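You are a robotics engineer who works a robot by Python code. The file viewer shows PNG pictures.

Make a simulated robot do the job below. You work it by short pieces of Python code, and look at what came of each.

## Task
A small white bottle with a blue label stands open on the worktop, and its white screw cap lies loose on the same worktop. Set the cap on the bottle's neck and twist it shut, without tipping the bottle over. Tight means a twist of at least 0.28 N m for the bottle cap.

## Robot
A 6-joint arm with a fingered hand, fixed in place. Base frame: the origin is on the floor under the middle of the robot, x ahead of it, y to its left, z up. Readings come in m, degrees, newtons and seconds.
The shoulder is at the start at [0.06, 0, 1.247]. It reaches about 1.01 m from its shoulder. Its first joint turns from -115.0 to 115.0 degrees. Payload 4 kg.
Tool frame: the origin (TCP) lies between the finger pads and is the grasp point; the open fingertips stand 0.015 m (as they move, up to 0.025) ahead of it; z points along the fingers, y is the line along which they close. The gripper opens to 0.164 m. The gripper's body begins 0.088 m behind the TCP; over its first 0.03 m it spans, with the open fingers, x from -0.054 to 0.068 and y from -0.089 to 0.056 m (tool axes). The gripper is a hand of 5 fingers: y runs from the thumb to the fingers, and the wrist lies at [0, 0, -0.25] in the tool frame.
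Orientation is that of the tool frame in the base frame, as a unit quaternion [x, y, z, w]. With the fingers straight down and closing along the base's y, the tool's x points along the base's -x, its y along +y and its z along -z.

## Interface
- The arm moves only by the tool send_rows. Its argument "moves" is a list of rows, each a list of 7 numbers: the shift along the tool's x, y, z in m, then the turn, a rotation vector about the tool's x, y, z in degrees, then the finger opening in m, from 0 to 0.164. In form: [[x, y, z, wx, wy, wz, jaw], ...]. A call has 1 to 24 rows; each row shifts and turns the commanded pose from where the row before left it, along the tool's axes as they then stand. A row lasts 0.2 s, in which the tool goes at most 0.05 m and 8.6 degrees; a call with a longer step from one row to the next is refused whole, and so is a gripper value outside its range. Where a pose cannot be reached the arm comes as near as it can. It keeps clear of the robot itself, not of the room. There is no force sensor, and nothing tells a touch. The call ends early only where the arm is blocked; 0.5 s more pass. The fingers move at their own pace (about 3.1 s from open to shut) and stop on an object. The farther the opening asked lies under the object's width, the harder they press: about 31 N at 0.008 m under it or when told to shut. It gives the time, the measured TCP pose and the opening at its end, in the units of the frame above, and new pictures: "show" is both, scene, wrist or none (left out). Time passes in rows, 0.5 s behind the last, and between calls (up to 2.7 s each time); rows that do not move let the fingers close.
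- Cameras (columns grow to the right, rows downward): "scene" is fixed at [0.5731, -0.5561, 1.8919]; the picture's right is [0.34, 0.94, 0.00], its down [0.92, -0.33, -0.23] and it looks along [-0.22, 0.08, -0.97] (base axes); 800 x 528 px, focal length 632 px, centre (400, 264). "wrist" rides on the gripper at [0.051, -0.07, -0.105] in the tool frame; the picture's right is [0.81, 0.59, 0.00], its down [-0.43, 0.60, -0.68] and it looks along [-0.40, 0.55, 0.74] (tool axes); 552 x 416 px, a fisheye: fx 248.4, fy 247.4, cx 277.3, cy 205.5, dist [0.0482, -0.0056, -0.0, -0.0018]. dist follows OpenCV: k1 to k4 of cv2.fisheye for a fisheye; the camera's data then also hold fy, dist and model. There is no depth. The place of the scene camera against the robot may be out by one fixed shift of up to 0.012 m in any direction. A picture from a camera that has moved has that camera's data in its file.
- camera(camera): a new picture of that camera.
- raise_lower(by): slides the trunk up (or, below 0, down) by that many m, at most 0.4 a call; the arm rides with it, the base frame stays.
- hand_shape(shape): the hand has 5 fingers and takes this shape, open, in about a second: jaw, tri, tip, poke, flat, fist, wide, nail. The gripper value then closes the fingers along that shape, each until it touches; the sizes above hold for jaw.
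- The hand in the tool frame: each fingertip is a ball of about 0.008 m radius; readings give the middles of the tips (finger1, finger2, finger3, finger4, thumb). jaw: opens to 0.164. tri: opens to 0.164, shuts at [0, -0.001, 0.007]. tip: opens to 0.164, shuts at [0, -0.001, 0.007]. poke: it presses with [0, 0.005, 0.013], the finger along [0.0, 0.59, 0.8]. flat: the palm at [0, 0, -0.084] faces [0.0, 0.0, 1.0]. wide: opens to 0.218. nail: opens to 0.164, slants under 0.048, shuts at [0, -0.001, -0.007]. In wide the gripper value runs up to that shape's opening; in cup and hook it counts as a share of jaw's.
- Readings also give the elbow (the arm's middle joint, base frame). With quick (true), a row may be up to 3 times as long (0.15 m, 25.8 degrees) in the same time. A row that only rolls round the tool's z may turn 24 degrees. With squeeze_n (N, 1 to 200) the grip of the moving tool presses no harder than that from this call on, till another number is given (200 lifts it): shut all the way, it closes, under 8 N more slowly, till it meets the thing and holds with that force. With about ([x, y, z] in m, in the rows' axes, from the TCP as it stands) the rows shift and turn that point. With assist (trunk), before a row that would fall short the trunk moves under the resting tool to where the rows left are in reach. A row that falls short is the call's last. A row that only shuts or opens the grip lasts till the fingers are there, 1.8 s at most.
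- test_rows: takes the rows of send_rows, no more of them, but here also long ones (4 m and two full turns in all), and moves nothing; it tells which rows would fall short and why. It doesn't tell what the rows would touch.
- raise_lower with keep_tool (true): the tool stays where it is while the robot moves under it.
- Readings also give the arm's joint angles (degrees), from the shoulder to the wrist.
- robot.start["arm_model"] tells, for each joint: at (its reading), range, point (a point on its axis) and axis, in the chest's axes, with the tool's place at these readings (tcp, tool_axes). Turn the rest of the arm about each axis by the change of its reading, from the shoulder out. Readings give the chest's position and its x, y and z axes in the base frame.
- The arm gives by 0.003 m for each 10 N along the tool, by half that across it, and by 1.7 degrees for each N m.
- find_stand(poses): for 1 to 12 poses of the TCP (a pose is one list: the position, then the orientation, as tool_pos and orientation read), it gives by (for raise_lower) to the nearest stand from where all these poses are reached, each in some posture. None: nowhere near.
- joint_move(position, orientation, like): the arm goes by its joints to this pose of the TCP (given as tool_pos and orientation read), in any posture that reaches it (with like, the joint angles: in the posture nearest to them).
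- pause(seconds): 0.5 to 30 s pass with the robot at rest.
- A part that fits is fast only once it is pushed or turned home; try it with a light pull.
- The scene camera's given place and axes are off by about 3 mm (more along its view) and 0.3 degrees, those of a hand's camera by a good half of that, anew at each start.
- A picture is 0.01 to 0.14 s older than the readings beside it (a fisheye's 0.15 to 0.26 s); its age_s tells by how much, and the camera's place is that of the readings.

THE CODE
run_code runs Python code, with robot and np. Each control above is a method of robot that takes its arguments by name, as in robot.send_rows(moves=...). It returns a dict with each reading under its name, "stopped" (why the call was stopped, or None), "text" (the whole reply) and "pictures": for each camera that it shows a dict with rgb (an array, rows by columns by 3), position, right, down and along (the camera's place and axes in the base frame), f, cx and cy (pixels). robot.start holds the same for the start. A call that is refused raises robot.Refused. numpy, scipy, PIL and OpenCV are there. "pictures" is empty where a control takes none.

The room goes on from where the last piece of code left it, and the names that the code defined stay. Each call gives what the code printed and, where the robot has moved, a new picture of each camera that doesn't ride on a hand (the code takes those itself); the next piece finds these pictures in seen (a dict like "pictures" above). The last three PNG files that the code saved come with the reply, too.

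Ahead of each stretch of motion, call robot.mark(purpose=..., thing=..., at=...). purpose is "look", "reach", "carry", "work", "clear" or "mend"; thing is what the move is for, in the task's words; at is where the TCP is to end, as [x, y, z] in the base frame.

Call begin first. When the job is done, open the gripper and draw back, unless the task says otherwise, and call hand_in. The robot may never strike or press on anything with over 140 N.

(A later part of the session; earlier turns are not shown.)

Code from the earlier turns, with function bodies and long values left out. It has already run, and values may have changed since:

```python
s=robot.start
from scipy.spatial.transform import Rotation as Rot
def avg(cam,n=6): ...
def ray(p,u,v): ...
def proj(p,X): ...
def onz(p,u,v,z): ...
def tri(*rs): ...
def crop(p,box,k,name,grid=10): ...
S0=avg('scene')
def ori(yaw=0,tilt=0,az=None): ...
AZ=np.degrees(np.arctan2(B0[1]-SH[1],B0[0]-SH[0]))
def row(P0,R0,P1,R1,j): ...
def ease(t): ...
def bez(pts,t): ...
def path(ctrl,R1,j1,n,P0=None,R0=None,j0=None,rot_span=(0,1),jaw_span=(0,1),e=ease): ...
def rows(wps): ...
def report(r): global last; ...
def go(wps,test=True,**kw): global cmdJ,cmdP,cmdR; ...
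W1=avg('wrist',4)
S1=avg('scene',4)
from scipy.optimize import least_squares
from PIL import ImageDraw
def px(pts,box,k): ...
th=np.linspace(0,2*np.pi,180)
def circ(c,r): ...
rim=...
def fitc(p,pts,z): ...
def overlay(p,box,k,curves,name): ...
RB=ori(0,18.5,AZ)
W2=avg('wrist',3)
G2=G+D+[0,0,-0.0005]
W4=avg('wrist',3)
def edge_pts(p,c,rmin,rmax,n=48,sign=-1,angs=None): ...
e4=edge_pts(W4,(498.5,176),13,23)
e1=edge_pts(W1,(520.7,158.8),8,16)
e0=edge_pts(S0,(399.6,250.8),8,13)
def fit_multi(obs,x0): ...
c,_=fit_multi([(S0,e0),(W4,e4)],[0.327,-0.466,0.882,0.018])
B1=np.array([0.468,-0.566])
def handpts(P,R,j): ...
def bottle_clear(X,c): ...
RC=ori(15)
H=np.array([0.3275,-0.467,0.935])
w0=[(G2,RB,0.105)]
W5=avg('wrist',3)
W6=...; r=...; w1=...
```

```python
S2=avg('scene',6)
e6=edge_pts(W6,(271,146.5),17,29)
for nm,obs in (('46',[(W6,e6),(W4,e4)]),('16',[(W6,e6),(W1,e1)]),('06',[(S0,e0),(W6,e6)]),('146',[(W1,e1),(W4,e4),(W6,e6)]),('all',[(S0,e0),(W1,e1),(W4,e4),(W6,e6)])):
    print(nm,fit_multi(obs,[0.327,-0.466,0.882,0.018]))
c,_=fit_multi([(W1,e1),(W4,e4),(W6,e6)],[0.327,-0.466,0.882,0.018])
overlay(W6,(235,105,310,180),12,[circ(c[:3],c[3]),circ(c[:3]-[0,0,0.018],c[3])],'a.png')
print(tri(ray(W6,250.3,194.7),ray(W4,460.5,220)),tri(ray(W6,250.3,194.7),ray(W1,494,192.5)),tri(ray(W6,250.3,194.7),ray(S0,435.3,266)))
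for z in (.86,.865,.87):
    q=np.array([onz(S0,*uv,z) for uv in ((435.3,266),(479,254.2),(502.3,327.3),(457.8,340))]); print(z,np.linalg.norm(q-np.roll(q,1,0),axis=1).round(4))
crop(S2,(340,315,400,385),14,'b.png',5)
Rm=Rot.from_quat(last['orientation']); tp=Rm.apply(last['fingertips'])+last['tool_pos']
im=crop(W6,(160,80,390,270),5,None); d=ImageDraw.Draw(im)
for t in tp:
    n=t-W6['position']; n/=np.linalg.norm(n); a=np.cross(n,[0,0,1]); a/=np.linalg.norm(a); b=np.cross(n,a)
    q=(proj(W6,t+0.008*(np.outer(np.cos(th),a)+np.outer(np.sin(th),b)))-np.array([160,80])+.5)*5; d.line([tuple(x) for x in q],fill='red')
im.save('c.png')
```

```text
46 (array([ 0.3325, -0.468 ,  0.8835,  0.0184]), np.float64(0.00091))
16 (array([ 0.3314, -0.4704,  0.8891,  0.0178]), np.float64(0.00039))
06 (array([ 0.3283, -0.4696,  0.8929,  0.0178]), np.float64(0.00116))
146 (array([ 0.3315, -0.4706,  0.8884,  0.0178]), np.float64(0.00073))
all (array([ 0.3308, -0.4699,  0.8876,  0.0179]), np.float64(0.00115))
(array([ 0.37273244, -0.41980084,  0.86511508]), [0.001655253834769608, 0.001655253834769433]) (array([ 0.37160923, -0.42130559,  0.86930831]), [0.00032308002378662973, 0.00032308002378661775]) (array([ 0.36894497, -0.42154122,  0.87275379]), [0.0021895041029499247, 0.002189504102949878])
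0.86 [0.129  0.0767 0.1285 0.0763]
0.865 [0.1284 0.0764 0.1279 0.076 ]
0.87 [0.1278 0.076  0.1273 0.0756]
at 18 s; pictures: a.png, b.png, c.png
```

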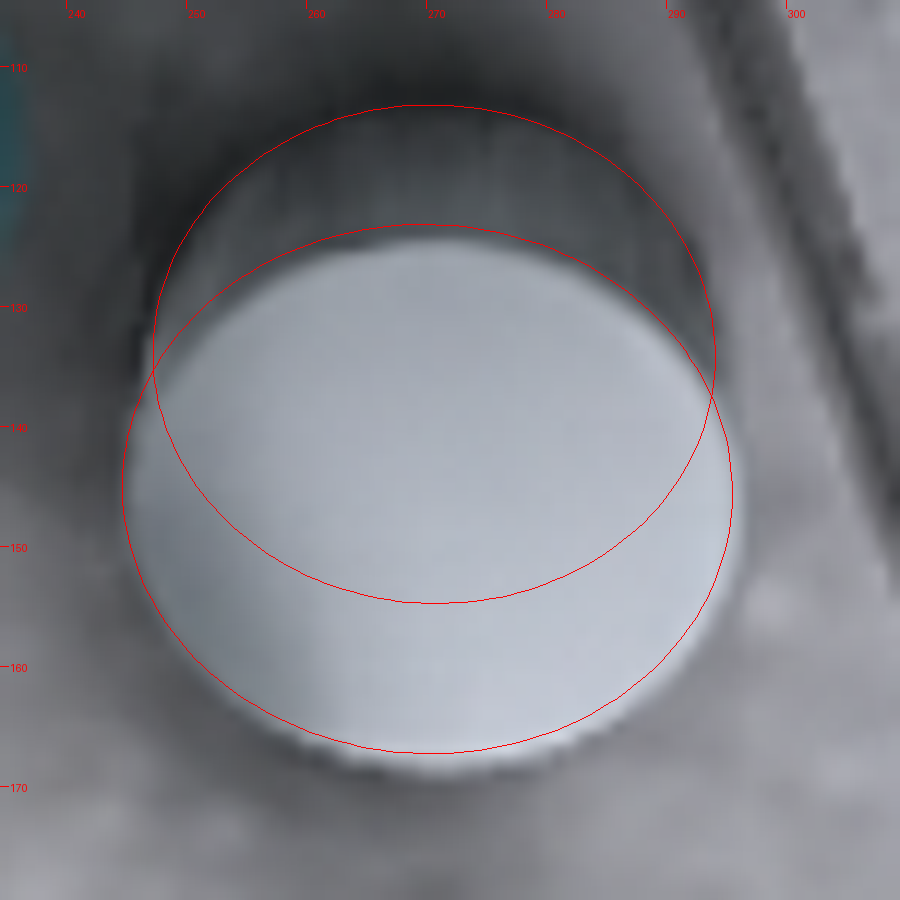

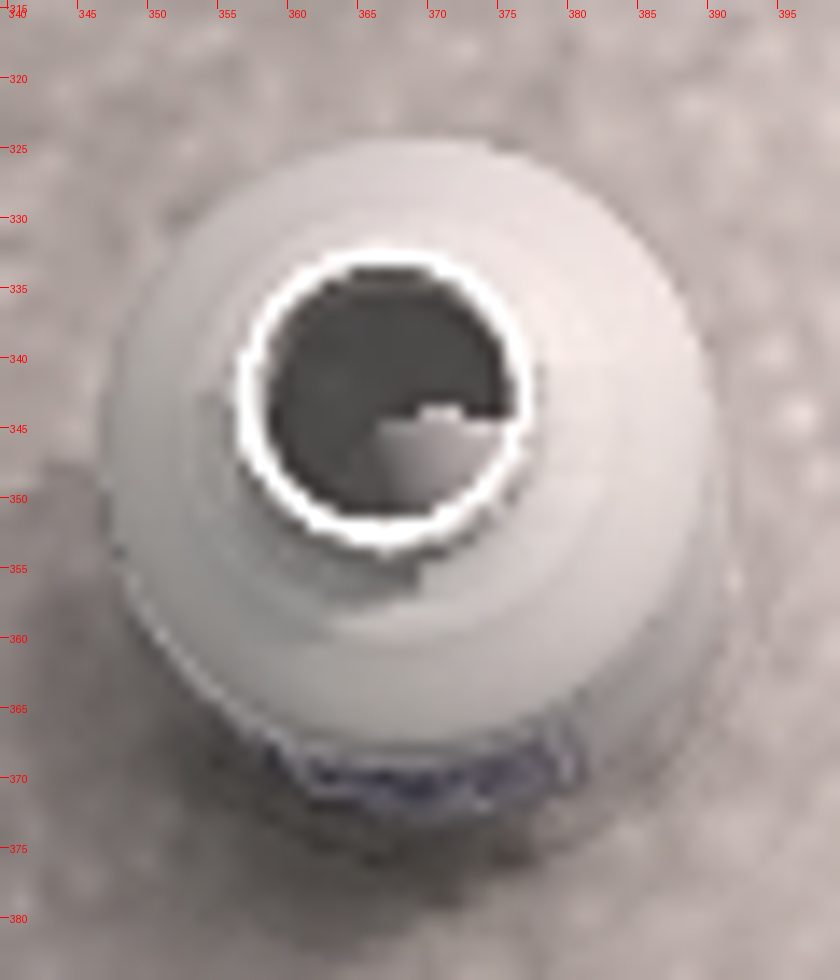

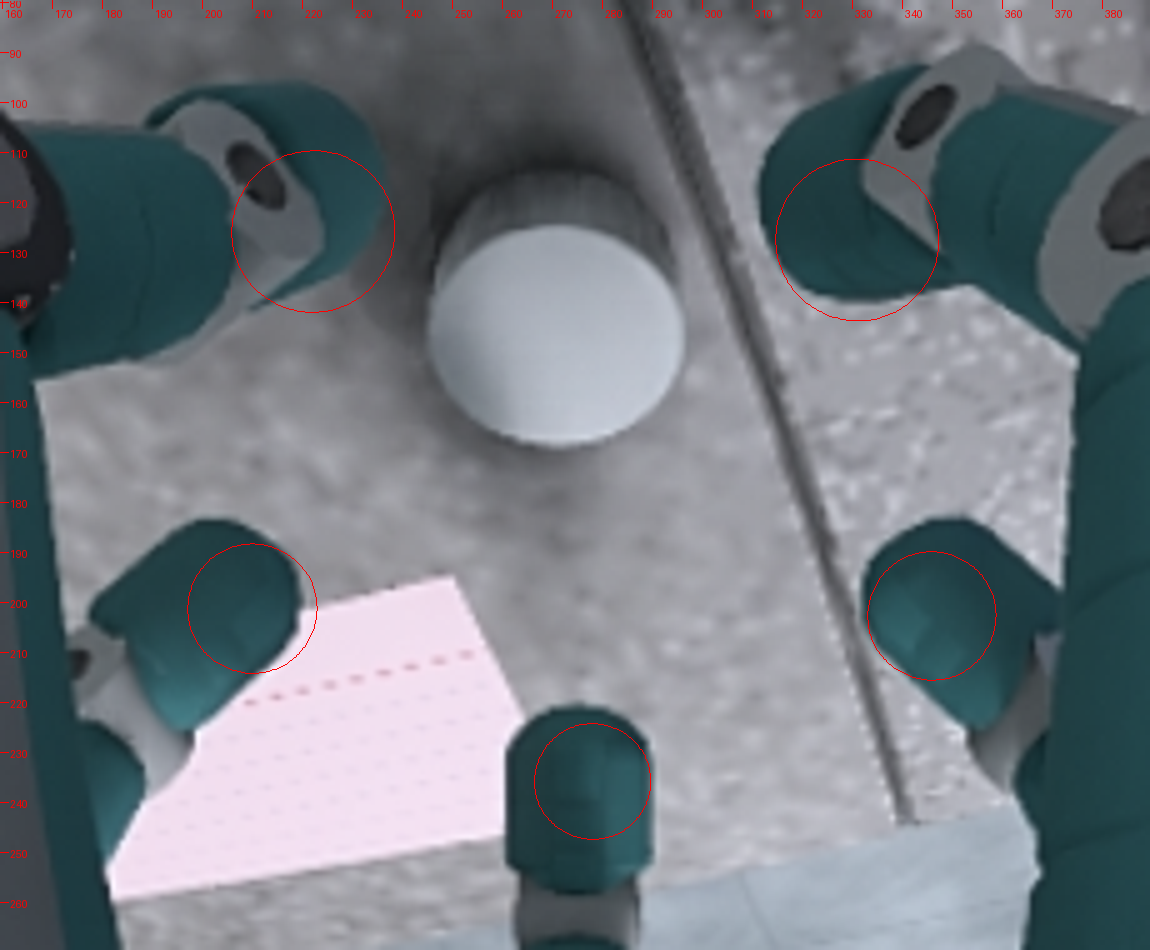

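```python
CG=np.array([0.3305,-0.4695,0.8865])
robot.mark(purpose='reach',thing='cap',at=[float(x) for x in CG])
r=go(path([CG],RC,0.052,5))
W7=avg('wrist',4); crop(W7,(170,90,380,280),5,'a.png')
e7=edge_pts(W7,(275,200),25,42)
im=crop(W7,(220,140,330,250),8,None); d=ImageDraw.Draw(im)
for q in (e7-[220,140]+.5)*8: d.ellipse([q[0]-2,q[1]-2,q[0]+2,q[1]+2],fill='red')
im.save('b.png')
print(fit_multi([(W6,e6),(W7,e7)],[0.33,-0.47,0.888,0.018]))
```

```text
t 19.1 stopped None pos [0.3293, -0.4701, 0.8888] err [-0.0012 -0.0006  0.0023] rot err [-0.1  -0.13 -0.06] gap 0.055
 joints [60.3, 47.5, 0.0, 99.2, 0.3, 33.3, -165.5] chest [0.0006, -0.0017, 1.2468]
 tips [[0.0319, -0.0091, 0.0061], [0.0201, 0.0267, 0.0057], [-0.0197, 0.0267, 0.0059], [-0.0313, -0.0108, 0.0064], [-0.0009, -0.0348, 0.0059]]
(array([ 0.3261, -0.4823,  0.9123,  0.0154]), np.float64(0.00067))
at 19 s; pictures: scene, a.png, b.png
```

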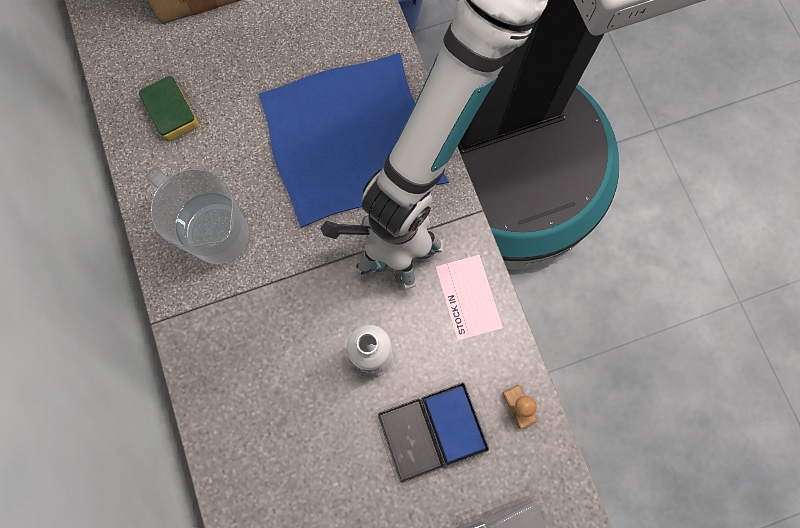

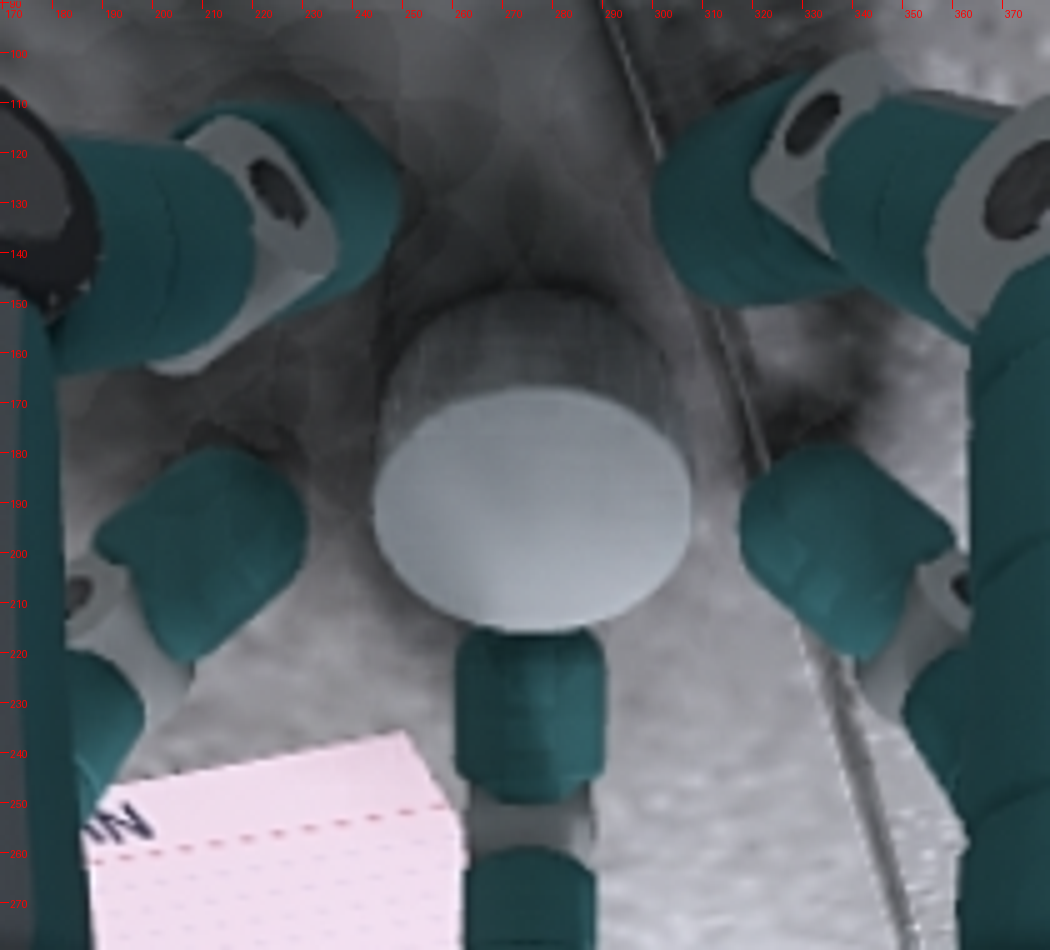

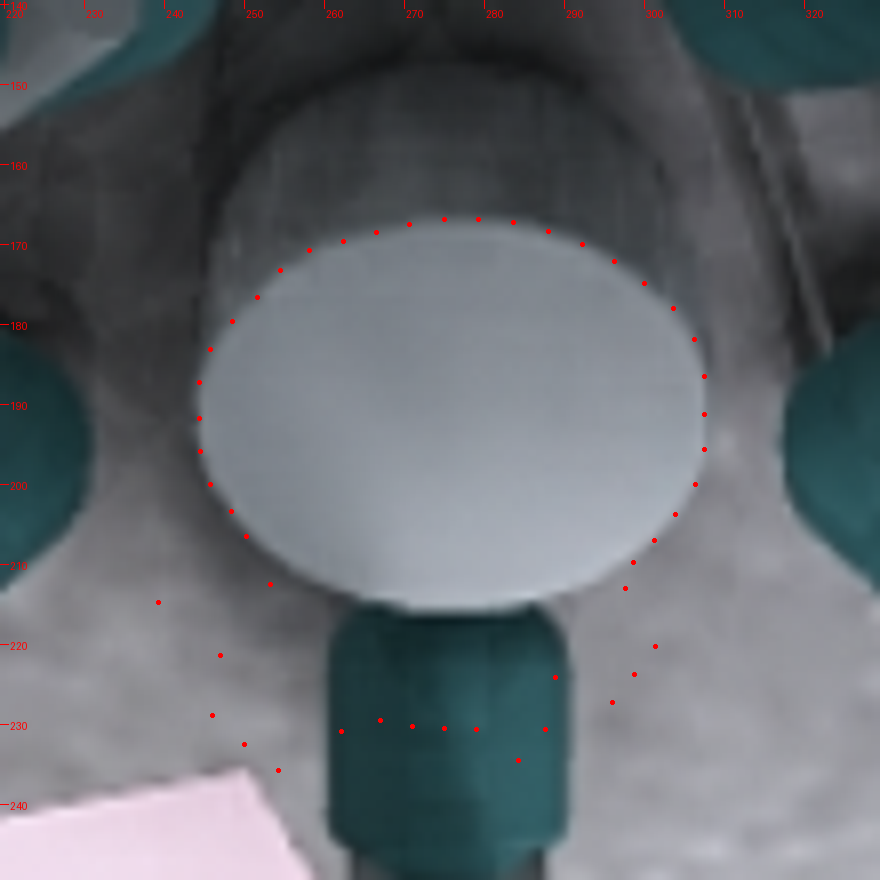

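```python
e7=edge_pts(W7,(276,191.5),21,35)
for nm,obs in (('67',[(W6,e6),(W7,e7)]),('17',[(W1,e1),(W7,e7)]),('47',[(W4,e4),(W7,e7)]),('1467',[(W1,e1),(W4,e4),(W6,e6),(W7,e7)])):
    print(nm,fit_multi(obs,[0.327,-0.466,0.882,0.018]))
print(tri(ray(W6,250.3,194.7),ray(W7,250.2,235.4)),tri(ray(W1,494,192.5),ray(W7,250.2,235.4)))
for z in (.884,.886,.888,.89): print(z,fitc(W7,e7,z))
c,_=fit_multi([(W6,e6),(W7,e7)],[0.327,-0.466,0.882,0.018])
overlay(W7,(220,130,330,240),8,[circ(c[:3],c[3]),circ(c[:3]-[0,0,0.02],c[3])],'a.png')
```

```text
67 (array([ 0.3324, -0.4665,  0.883 ,  0.0184]), np.float64(0.00026))
17 (array([ 0.3305, -0.47  ,  0.8875,  0.0177]), np.float64(0.00014))
47 (array([ 0.3318, -0.4684,  0.8841,  0.0181]), np.float64(0.00102))
1467 (array([ 0.331 , -0.4697,  0.8872,  0.0178]), np.float64(0.00062))
(array([ 0.37602293, -0.41323429,  0.85906967]), [0.00019418593628228872, 0.0001941859362824341]) (array([ 0.37125134, -0.42071776,  0.86709275]), [0.0005796723663011893, 0.0005796723663011154])
0.884 (array([ 0.3316, -0.4672,  0.0181]), np.float64(0.0005))
0.886 (array([ 0.331 , -0.4687,  0.0178]), np.float64(0.0004))
0.888 (array([ 0.3304, -0.4703,  0.0175]), np.float64(0.0004))
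0.89 (array([ 0.3298, -0.4719,  0.0171]), np.float64(0.0004))
at 19 s; pictures: a.png
```

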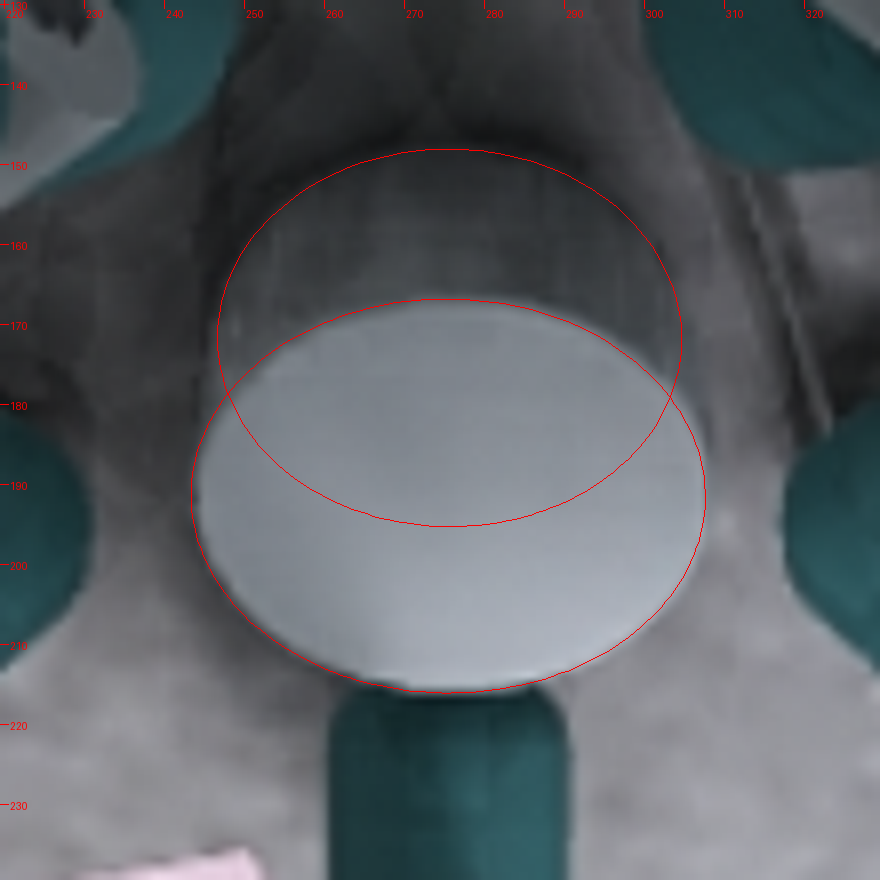

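```python
CG=np.array([0.3315,-0.4685,0.8805])
robot.mark(purpose='reach',thing='cap',at=[float(x) for x in CG])
w=path([CG],RC,0.047,2)+[(CG,RC,0.020)]
r=go(w,squeeze_n=30)
W8=avg('wrist',4); crop(W8,(170,90,380,280),5,'a.png')
```

```text
t 20.5 stopped None pos [0.3308, -0.4694, 0.8869] err [-0.0007 -0.0009  0.0064] rot err [ 0.03 -0.23 -0.06] gap 0.0272
 joints [60.1, 47.8, 0.0, 99.1, 0.4, 32.9, -165.4] chest [0.0003, -0.0009, 1.2477]
 tips [[0.0224, -0.0065, 0.0075], [0.0139, 0.0191, 0.0074], [-0.0141, 0.0203, 0.0077], [-0.023, -0.0075, 0.0083], [-0.0001, -0.0237, 0.0077]]
at 20 s; pictures: scene, a.png
```

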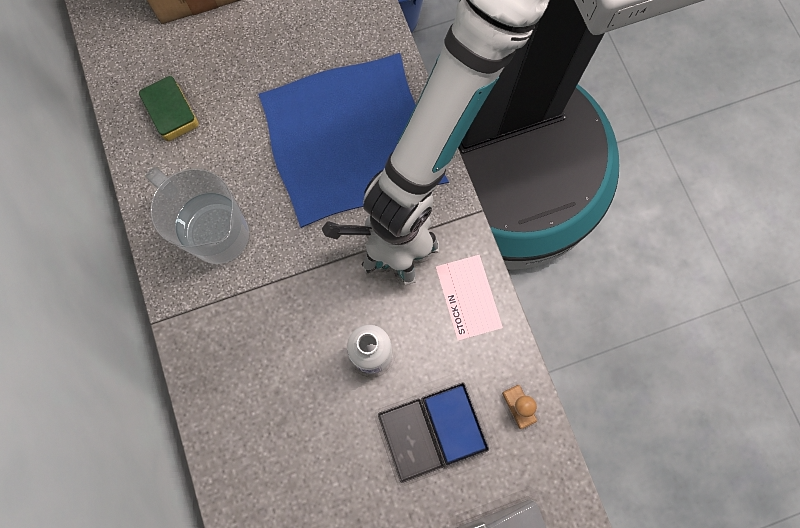

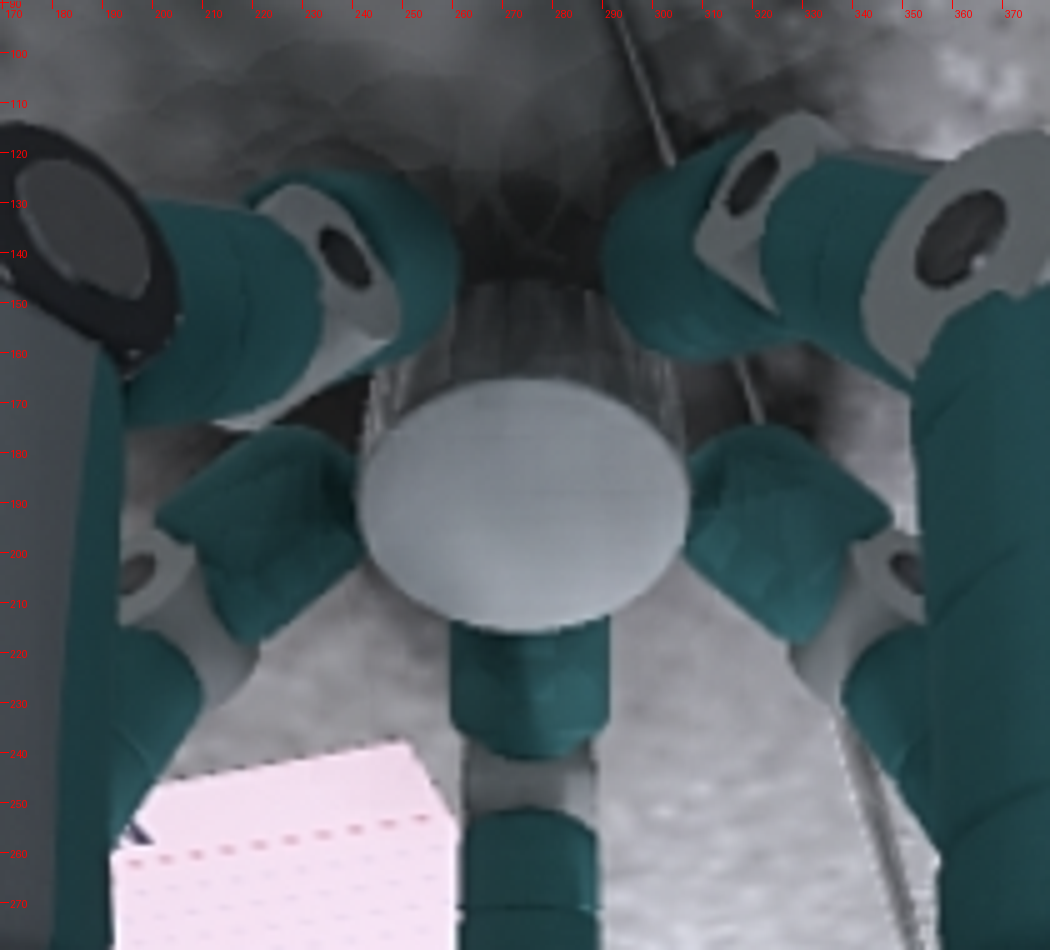

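```python
r8=last
print('scene neck',onz(S2,367,342.8,1.025),'before',onz(S0,330.2,432.3,1.025))
e8=edge_pts(W8,(274,190),21,37)
for z in (.885,.887,.889,.891): print(z,fitc(W8,e8,z))
crop(W5,(185,210,280,298),11,'a.png',5); crop(W2,(195,198,285,280),11,'b.png',5); crop(S0,(305,403,365,463),14,'c.png',5)
```

```text
scene neck [ 0.46773092 -0.56625371  1.025     ] before [ 0.5632793  -0.65095889  1.025     ]
0.885 (array([ 0.3329, -0.4693,  0.0184]), np.float64(0.0028))
0.887 (array([ 0.3323, -0.4708,  0.018 ]), np.float64(0.0028))
0.889 (array([ 0.3316, -0.4724,  0.0177]), np.float64(0.0027))
0.891 (array([ 0.331 , -0.4739,  0.0173]), np.float64(0.0027))
at 20 s; pictures: a.png, b.png, c.png
```

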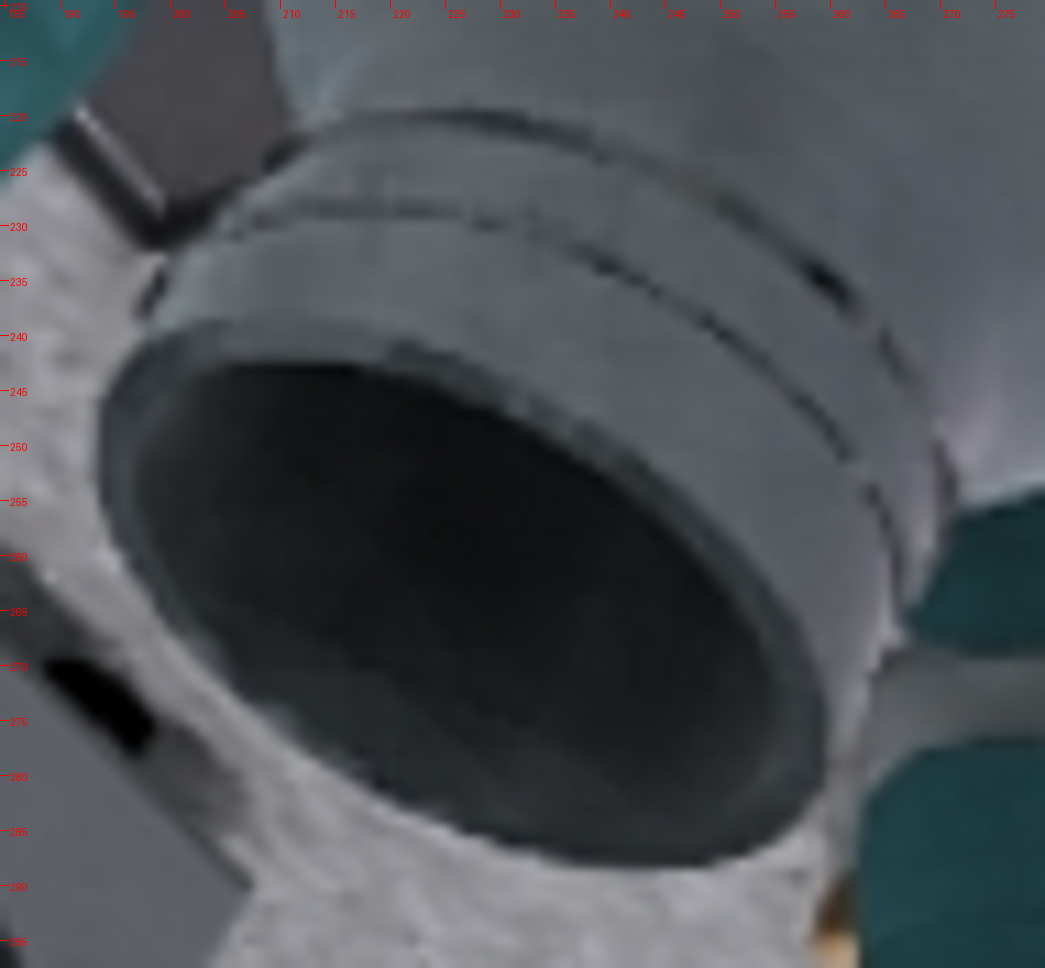

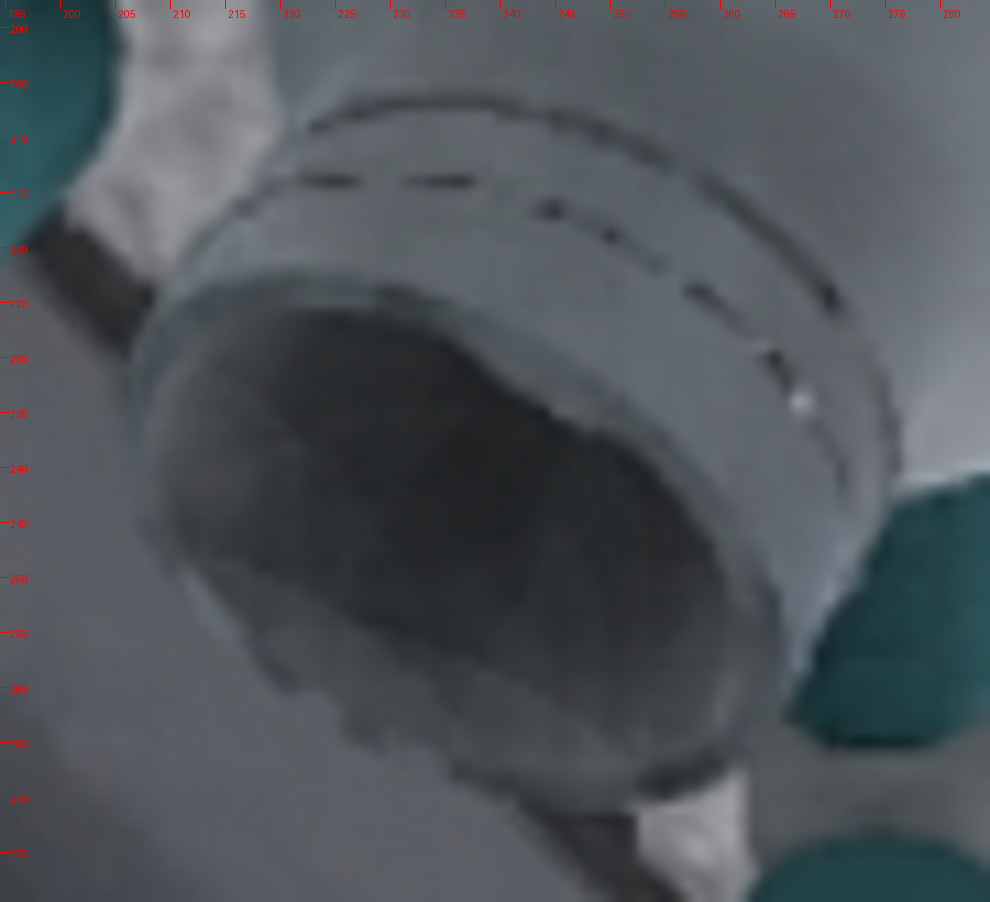

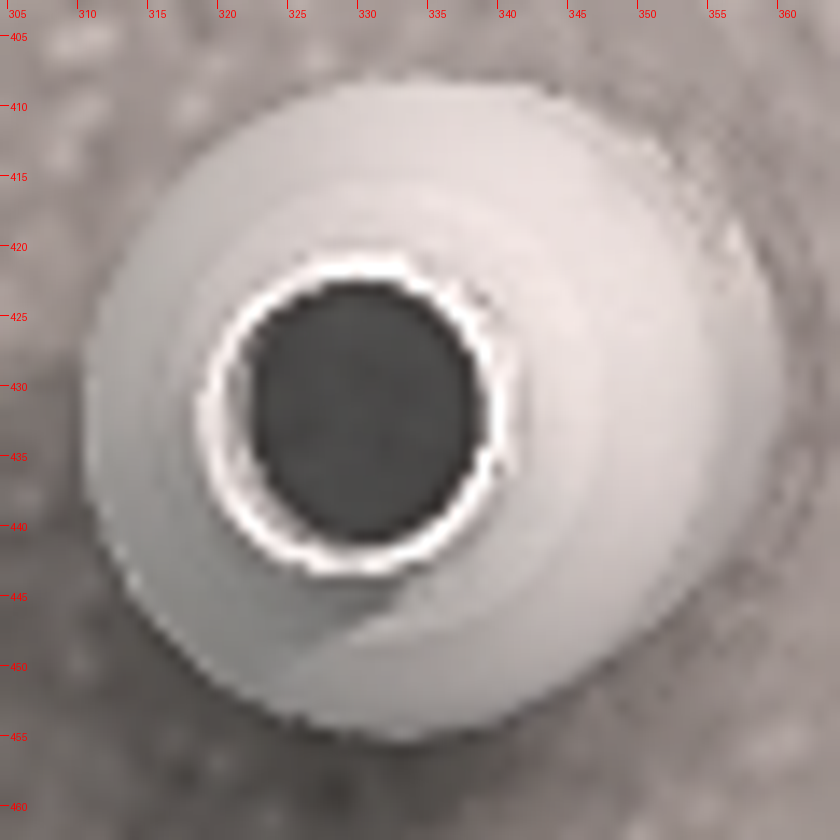

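```python
RN=ori(22); N=np.array([0.469,-0.5675,1.072])
w=path([CG+[0,0,0.17],[0.44,-0.547,1.135],N],RN,0.020,15)
print(min(bottle_clear(handpts(P,R,0.032),B1) for P,R,j in w), np.round([x[0] for x in w],3)[-7:])
robot.mark(purpose='carry',thing='cap',at=[0.469,-0.5675,1.03])
r=go(w)
W9=avg('wrist',6); crop(W9,(170,50,380,260),5,'a.png'); S3=avg('scene',4)
```

```text
0.03150393930453084 [[ 0.391 -0.511  1.065]
 [ 0.41  -0.525  1.082]
 [ 0.43  -0.54   1.092]
 [ 0.448 -0.553  1.092]
 [ 0.461 -0.562  1.084]
 [ 0.467 -0.566  1.075]
 [ 0.469 -0.568  1.072]]
t 24.0 stopped None pos [0.4677, -0.5679, 1.0732] err [-0.0013 -0.0004  0.0012] rot err [ 0.    0.   -0.01] gap 0.0323
 joints [54.3, 52.8, 0.0, 57.6, -0.1, 69.4, -166.3] chest [0.0023, -0.0016, 1.2472]
 tips [[0.0197, -0.0063, 0.0048], [0.0139, 0.0175, 0.0061], [-0.0131, 0.018, 0.0065], [-0.021, -0.0074, 0.0057], [-0.0002, -0.022, 0.0067]]
at 24 s; pictures: scene, a.png
```

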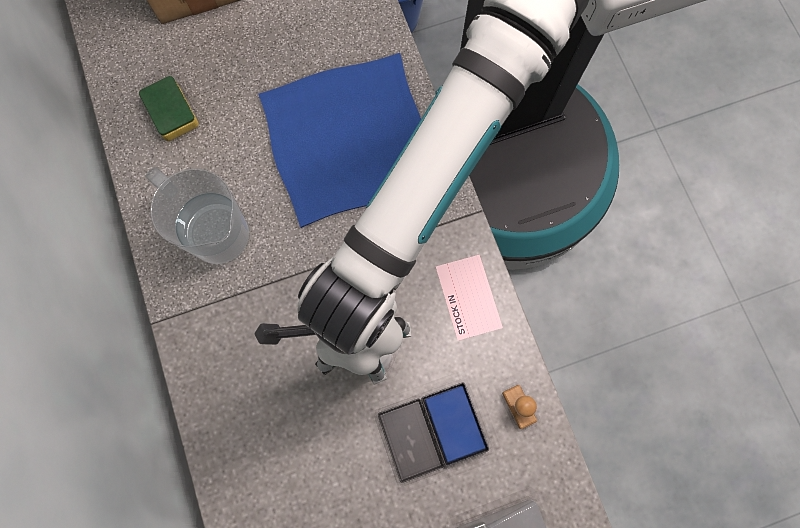

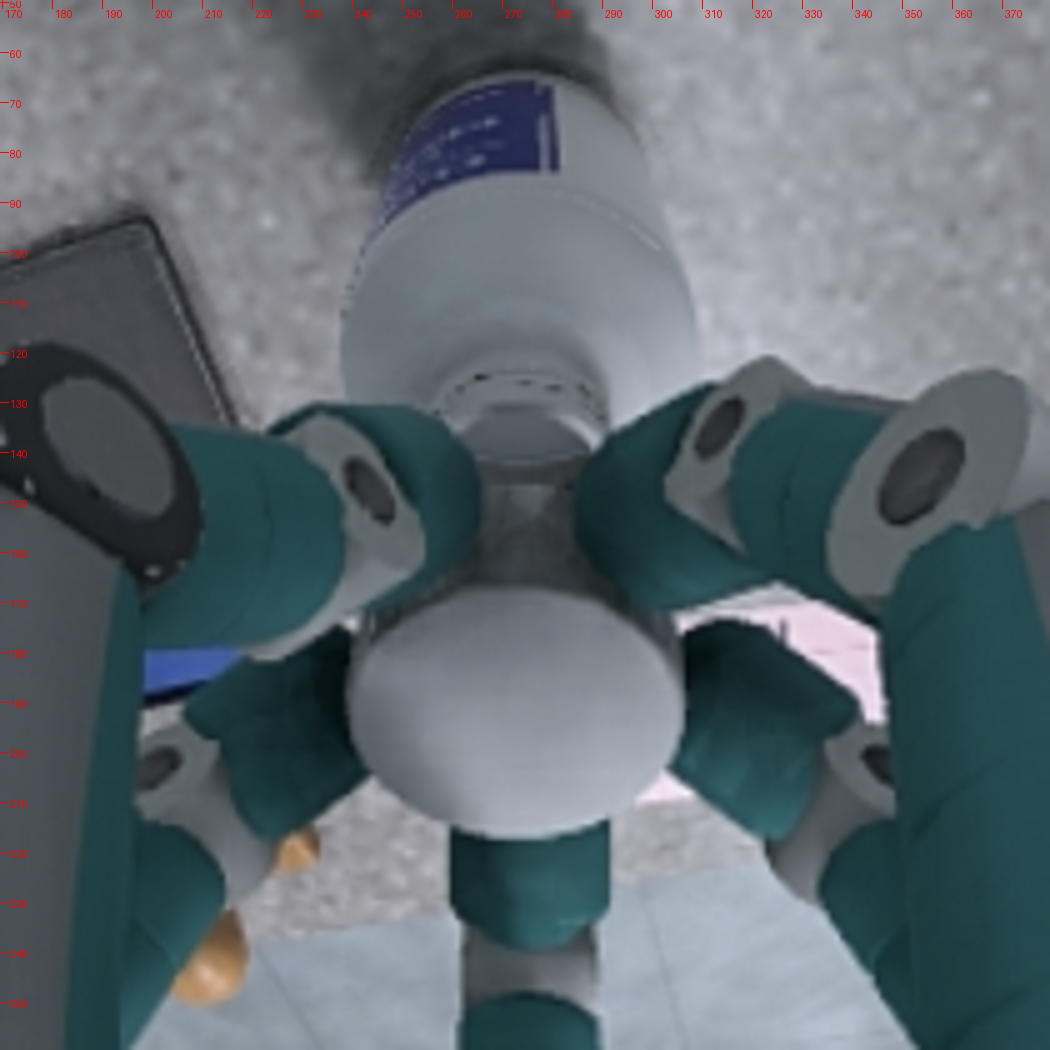

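```python
def cropc(p,box,k,name,lo,hi,grid=5):
    q=dict(p); q['rgb']=np.clip((p['rgb'].astype(float)-lo)/(hi-lo)*255,0,255).astype(np.uint8); return crop(q,box,k,name,grid)
cropc(W9,(230,110,320,225),9,'a.png',20,180); cropc(W8,(230,110,320,225),9,'b.png',0,140); crop(W9,(0,0,552,416),2,'c.png',50)
```

```text
at 24 s; pictures: a.png, b.png, c.png
```

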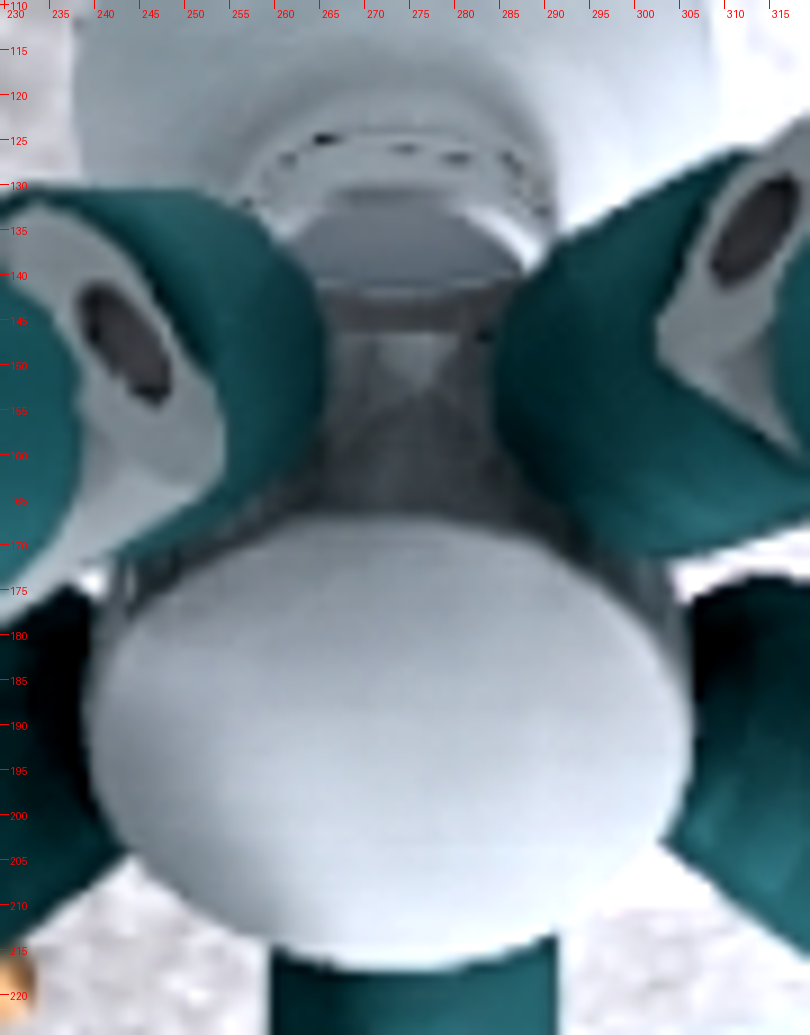

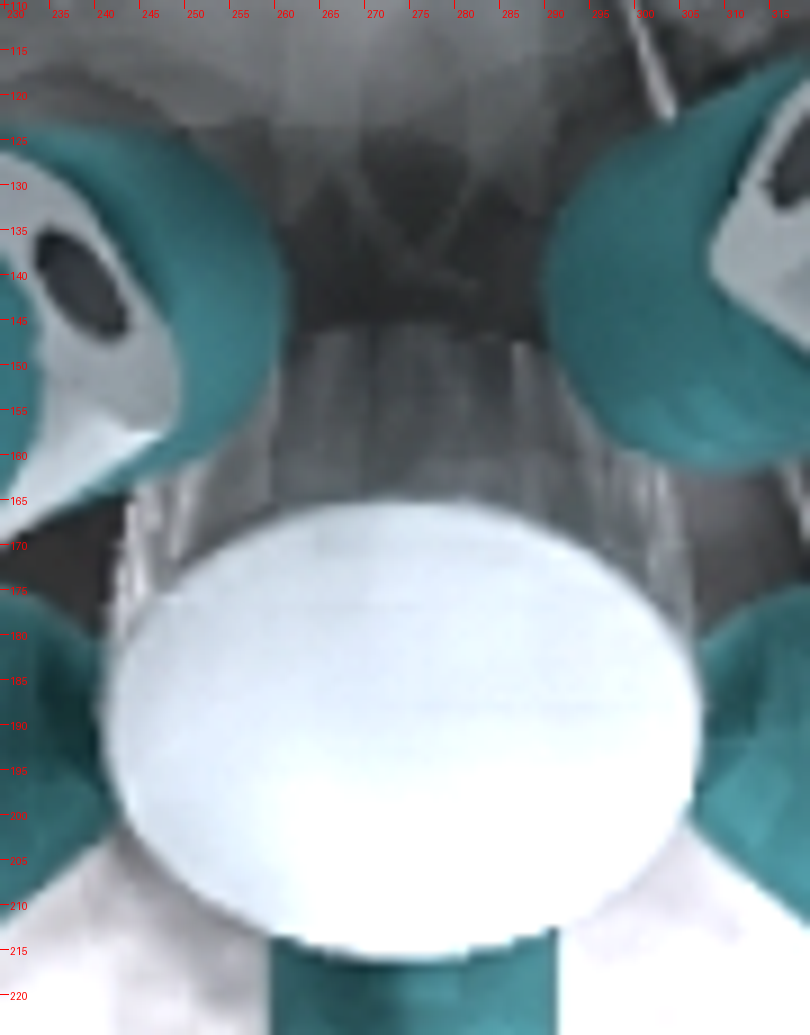

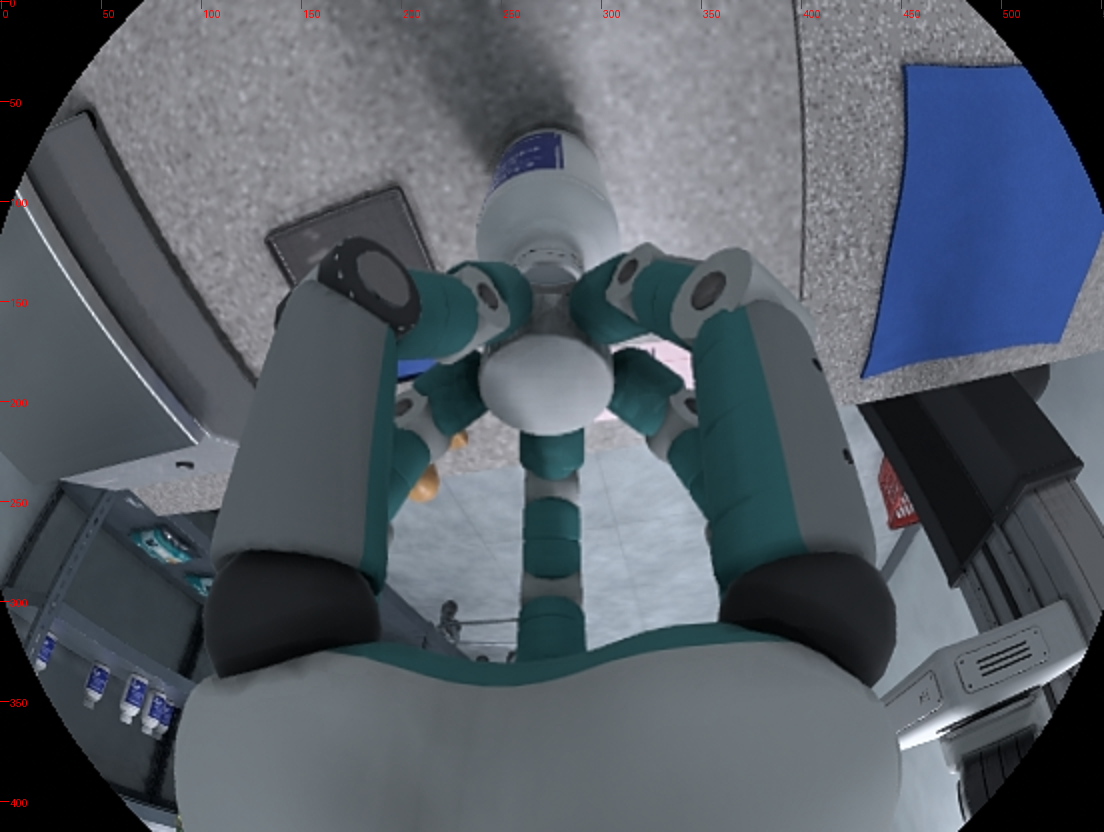

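```python
r9=last
rim5=px([(98,440),(110,380),(160,335),(250,316),(400,340),(520,385),(640,465),(750,580),(815,680),(828,760),(805,825),(740,860),(650,870),(520,858),(400,812),(280,738),(180,640),(115,540)],(185,210),11)
rim2=px([(135,380),(160,315),(220,280),(300,271),(420,289),(770,590),(785,680),(740,765),(670,798),(590,814),(530,808),(185,575)],(195,198),11)
rim9=px([(335,192),(385,185),(440,192),(490,208),(535,240)],(230,110),9)
rimS0=px([(197,415),(363,252),(513,420),(355,578),(243,298),(240,530),(465,530)],(305,403),14)
rimS2=px([(235,400),(385,246),(536,395),(388,549),(277,290),(490,288),(275,500)],(340,315),14)
cap9=px([(84,715),(100,650),(150,590),(240,540),(320,518),(400,514),(500,528),(590,570),(660,635),(692,725),(680,800),(560,933),(480,960),(400,972),(320,960),(220,918),(130,850),(95,785)],(230,110),9)
cap9b=px([(340,334),(400,332),(460,333)],(230,110),9)
cap7b=px([(330,88),(440,60),(560,78),(640,145)],(220,140),8)
cap6b=px([(430,103),(540,122),(320,125)],(235,105),12)
def cam_d(p,d):
    q=dict(p); M=np.stack([p['right'],p['down'],p['along']],1); U,_,Vt=np.linalg.svd(M); M=U@Vt
    q['position']=p['position']+M@d[:3]; M2=M@Rot.from_rotvec(d[3:]).as_matrix(); q['right'],q['down'],q['along']=M2.T; return q
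def rays(p,pts): return np.array([ray(p,a,b)[1] for a,b in pts])
def camrays(p,pts):
    q=dict(p); q.update(right=np.array([1.,0,0]),down=np.array([0,1.,0]),along=np.array([0,0,1.])); return rays(q,pts)
def cres(q,cr,c,r_,n=np.array([0,0,1.])):
    d=cr@np.stack([q['right'],q['down'],q['along']]); t=((c-q['position'])@n)/(d@n); X=q['position']+d*t[:,None]
    return (np.linalg.norm(X-c,axis=1)-r_)/t*q['f']/np.sqrt(len(cr)/4)
V={'1':W1,'2':W2,'4':W4,'5':W5,'6':W6,'7':W7,'9':W9,'S':S0}
OB=[('1','nA',rim),('2','nA',rim2),('S','nA',rimS0),('5','nB',rim5),('9','nB',rim9),('S','nB',rimS2),('1','c',e1),('4','c',e4),('6','c',e6),('7','c',e7),('S','c',e0),('7','cb',cap7b),('6','cb',cap6b),('9','h',cap9),('9','hb',cap9b)]
OB=[(a,b,camrays(V[a],c)) for a,b,c in OB]
PT=[[('1',494,192.5),('2',535.5,245),('4',460.5,220),('5',460.5,220),('6',250.3,194.7),('7',250.2,235.4),('S',435.3,266)],[('1',495.5,232),('2',528,282),('4',464.5,267),('S',479,254.2)]]
PT[0]=[x for x in PT[0] if x[0]!='5']
PT+=[[('1',323,136.5),('S',378.5,413.5),('9',199,92.5)],[('1',262,168.5),('S',402,482),('9',132,119)]]
P9=np.array(r9['tool_pos']); R9=Rot.from_quat(r9['orientation'])
names=list(V)
def unpack(x):
    o={}; o['m']=x[0:6]; o['v']={k:x[6+6*i:12+6*i] for i,k in enumerate(names)}; y=x[6+6*len(names):]
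    o['nA']=y[0:2];o['nB']=y[2:4];o['zn']=y[4];o['rn']=y[5];o['c']=y[6:9];o['rc']=y[9];o['hc']=y[10];o['h']=y[11:14];o['ht']=y[14:16];o['p']=y[16:].reshape(-1,3); return o
def res(x):
    o=unpack(x); C={k:cam_d(V[k],o['v'][k]+(o['m'] if k!='S' else 0)) for k in names}; out=[]
    nh=np.array([o['ht'][0],o['ht'][1],1]); nh/=np.linalg.norm(nh)
    for k,t,cr in OB:
        if t in('nA','nB'): out.append(cres(C[k],cr,np.r_[o[t],o['zn']],o['rn'])/0.4)
        elif t=='c': out.append(cres(C[k],cr,o['c'],o['rc'])/0.3)
        elif t=='cb': out.append(cres(C[k],cr,o['c']-[0,0,o['hc']],o['rc'])/0.6)
        elif t=='h': out.append(cres(C[k],cr,o['h'],o['rc'],nh)/0.3)
        else: out.append(cres(C[k],cr,o['h']-nh*o['hc'],o['rc'],nh)/0.5)
    for X,ob in zip(o['p'],PT):
        for k,a,b in ob: out.append((proj(C[k],X)-[a,b])/0.6)
    out.append(o['m']/np.r_[[.002]*3,[np.radians(.2)]*3])
    for k in names: out.append(o['v'][k]/(np.r_[[.0005]*3,[np.radians(.1)]*3] if k!='S' else np.r_[.005,.005,.007,[np.radians(.3)]*3]))
    out.append(((o['h']-nh*0.010)[:2]-P9[:2])/0.0007)
    out.append([(o['p'][0,2]-(o['c'][2]-o['hc']))/.0005,(o['p'][1,2]-(o['c'][2]-o['hc']))/.0005,(o['p'][0,2]-0.869)/.003])
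    return np.concatenate([np.ravel(a) for a in out])
x0=np.r_[np.zeros(6+6*len(names)),.564,-.653,.468,-.567,1.024,.0143,.331,-.469,.888,.0177,.02,.468,-.568,1.075,0,0,.371,-.42,.868,.376,-.345,.868,.561,-.589,.875,.669,-.588,.875]
f=least_squares(res,x0,x_scale=0.001,loss='soft_l1'); o=unpack(f.x)
np.set_printoptions(precision=4,suppress=True)
print(f.cost,len(f.fun)); 
for k in o: print(k,o[k])
cov=np.linalg.inv(f.jac.T@f.jac); print(unpack(np.sqrt(np.diag(cov))))
nh=np.r_[o['ht'],1]; print('cap bottom',o['h']-nh*o['hc'],'P9',P9,'tilt',np.degrees(o['ht']))
```

```text
49.16626151167014 419
m [ 0.0017  0.0013 -0.0004 -0.0022  0.0011  0.0003]
v {'1': array([ 0.0001,  0.0002,  0.0003, -0.0002, -0.001 , -0.0006]), '2': array([-0.0005, -0.0011,  0.0001,  0.0014, -0.0026, -0.0005]), '4': array([ 0.0003,  0.0015, -0.0012, -0.0008,  0.0031,  0.0019]), '5': array([ 0.0001,  0.    , -0.0001,  0.    , -0.0002, -0.0002]), '6': array([ 0.0002, -0.0006,  0.0004,  0.0008,  0.0005,  0.0002]), '7': array([-0.0003,  0.0002, -0.0003, -0.0009, -0.0001, -0.0001]), '9': array([ 0.0001,  0.0001,  0.0003, -0.0007,  0.001 , -0.0001]), 'S': array([ 0.0014, -0.0007,  0.0029, -0.0036,  0.0003,  0.0015])}
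nA [ 0.5649 -0.6509]
nB [ 0.4695 -0.5654]
zn 1.0223828976753517
rn 0.014335454330761855
c [ 0.3298 -0.4678  0.8883]
rc 0.01783619319968786
hc 0.020273640051638366
h [ 0.4683 -0.5683  1.0778]
ht [ 0.027  -0.0012]
p [[ 0.3704 -0.4186  0.8683]
 [ 0.3751 -0.3429  0.8682]
 [ 0.5633 -0.5876  0.8695]
 [ 0.671  -0.587   0.8733]]
{'m': array([0.0009, 0.0014, 0.0011, 0.0031, 0.0025, 0.0022]), 'v': {'1': array([0.0004, 0.0005, 0.0005, 0.0016, 0.0017, 0.0015]), '2': array([0.0005, 0.0006, 0.0005, 0.0024, 0.0026, 0.0016]), '4': array([0.0006, 0.0008, 0.0012, 0.0019, 0.0036, 0.003 ]), '5': array([0.0004, 0.0004, 0.0005, 0.0017, 0.0017, 0.0018]), '6': array([0.0005, 0.0006, 0.0006, 0.0019, 0.0017, 0.0017]), '7': array([0.0005, 0.0005, 0.0006, 0.0019, 0.0017, 0.0017]), '9': array([0.0004, 0.0004, 0.0006, 0.0017, 0.0019, 0.0017]), 'S': array([0.0032, 0.0035, 0.0031, 0.0036, 0.0033, 0.0036])}, 'nA': array([0.001 , 0.0012]), 'nB': array([0.0009, 0.001 ]), 'zn': np.float64(0.0015923833015812844), 'rn': np.float64(0.00014678420811826517), 'c': array([0.001 , 0.0011, 0.0019]), 'rc': np.float64(0.00011426714217988442), 'hc': np.float64(0.0003888458612610075), 'h': array([0.0008, 0.0008, 0.002 ]), 'ht': array([0.0198, 0.0124]), 'p': array([[0.0011, 0.0012, 0.002 ],
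       [0.0013, 0.0015, 0.002 ],
       [0.0016, 0.0014, 0.0042],
       [0.0019, 0.0015, 0.0034]])}
cap bottom [ 0.4678 -0.5683  1.0575] P9 [ 0.4677 -0.5679  1.0732] tilt [ 1.5448 -0.0674]
at 24 s; pictures: none, as the robot has not moved
```

```python
Sc=cam_d(S0,o['v']['S']); S1c=dict(Sc); S1c['rgb']=S1['rgb']
Rp=ori(0,20,AZ)*Rot.from_rotvec(np.radians([0.01,-0.05,-0.23])); tp=Rp.apply(s['fingertips'])+[0.5349,-0.6184,1.0718]
def ball(p,t,r_=0.0095):
    n=t-p['position']; n/=np.linalg.norm(n); a=np.cross(n,[0,1,0]); a/=np.linalg.norm(a); b=np.cross(n,a)
    return t+r_*(np.outer(np.cos(th),a)+np.outer(np.sin(th),b))
overlay(S1c,(250,395,430,495),7,[ball(S1c,t) for t in tp],'a.png')
W9c=cam_d(W9,o['m']+o['v']['9']); W5c=cam_d(W5,o['m']+o['v']['5'])
prof=((.872,.030),(.88,.0315),(.975,.0315),(1.0224,.0143))
overlay(W9c,(220,50,330,160),9,[circ([*o['nB'],z],r_) for z,r_ in prof],'b.png')
overlay(W5c,(185,85,355,295),5,[circ([*o['nB'],z],r_) for z,r_ in prof],'c.png')
```

```text
at 24 s; pictures: a.png, b.png, c.png
```

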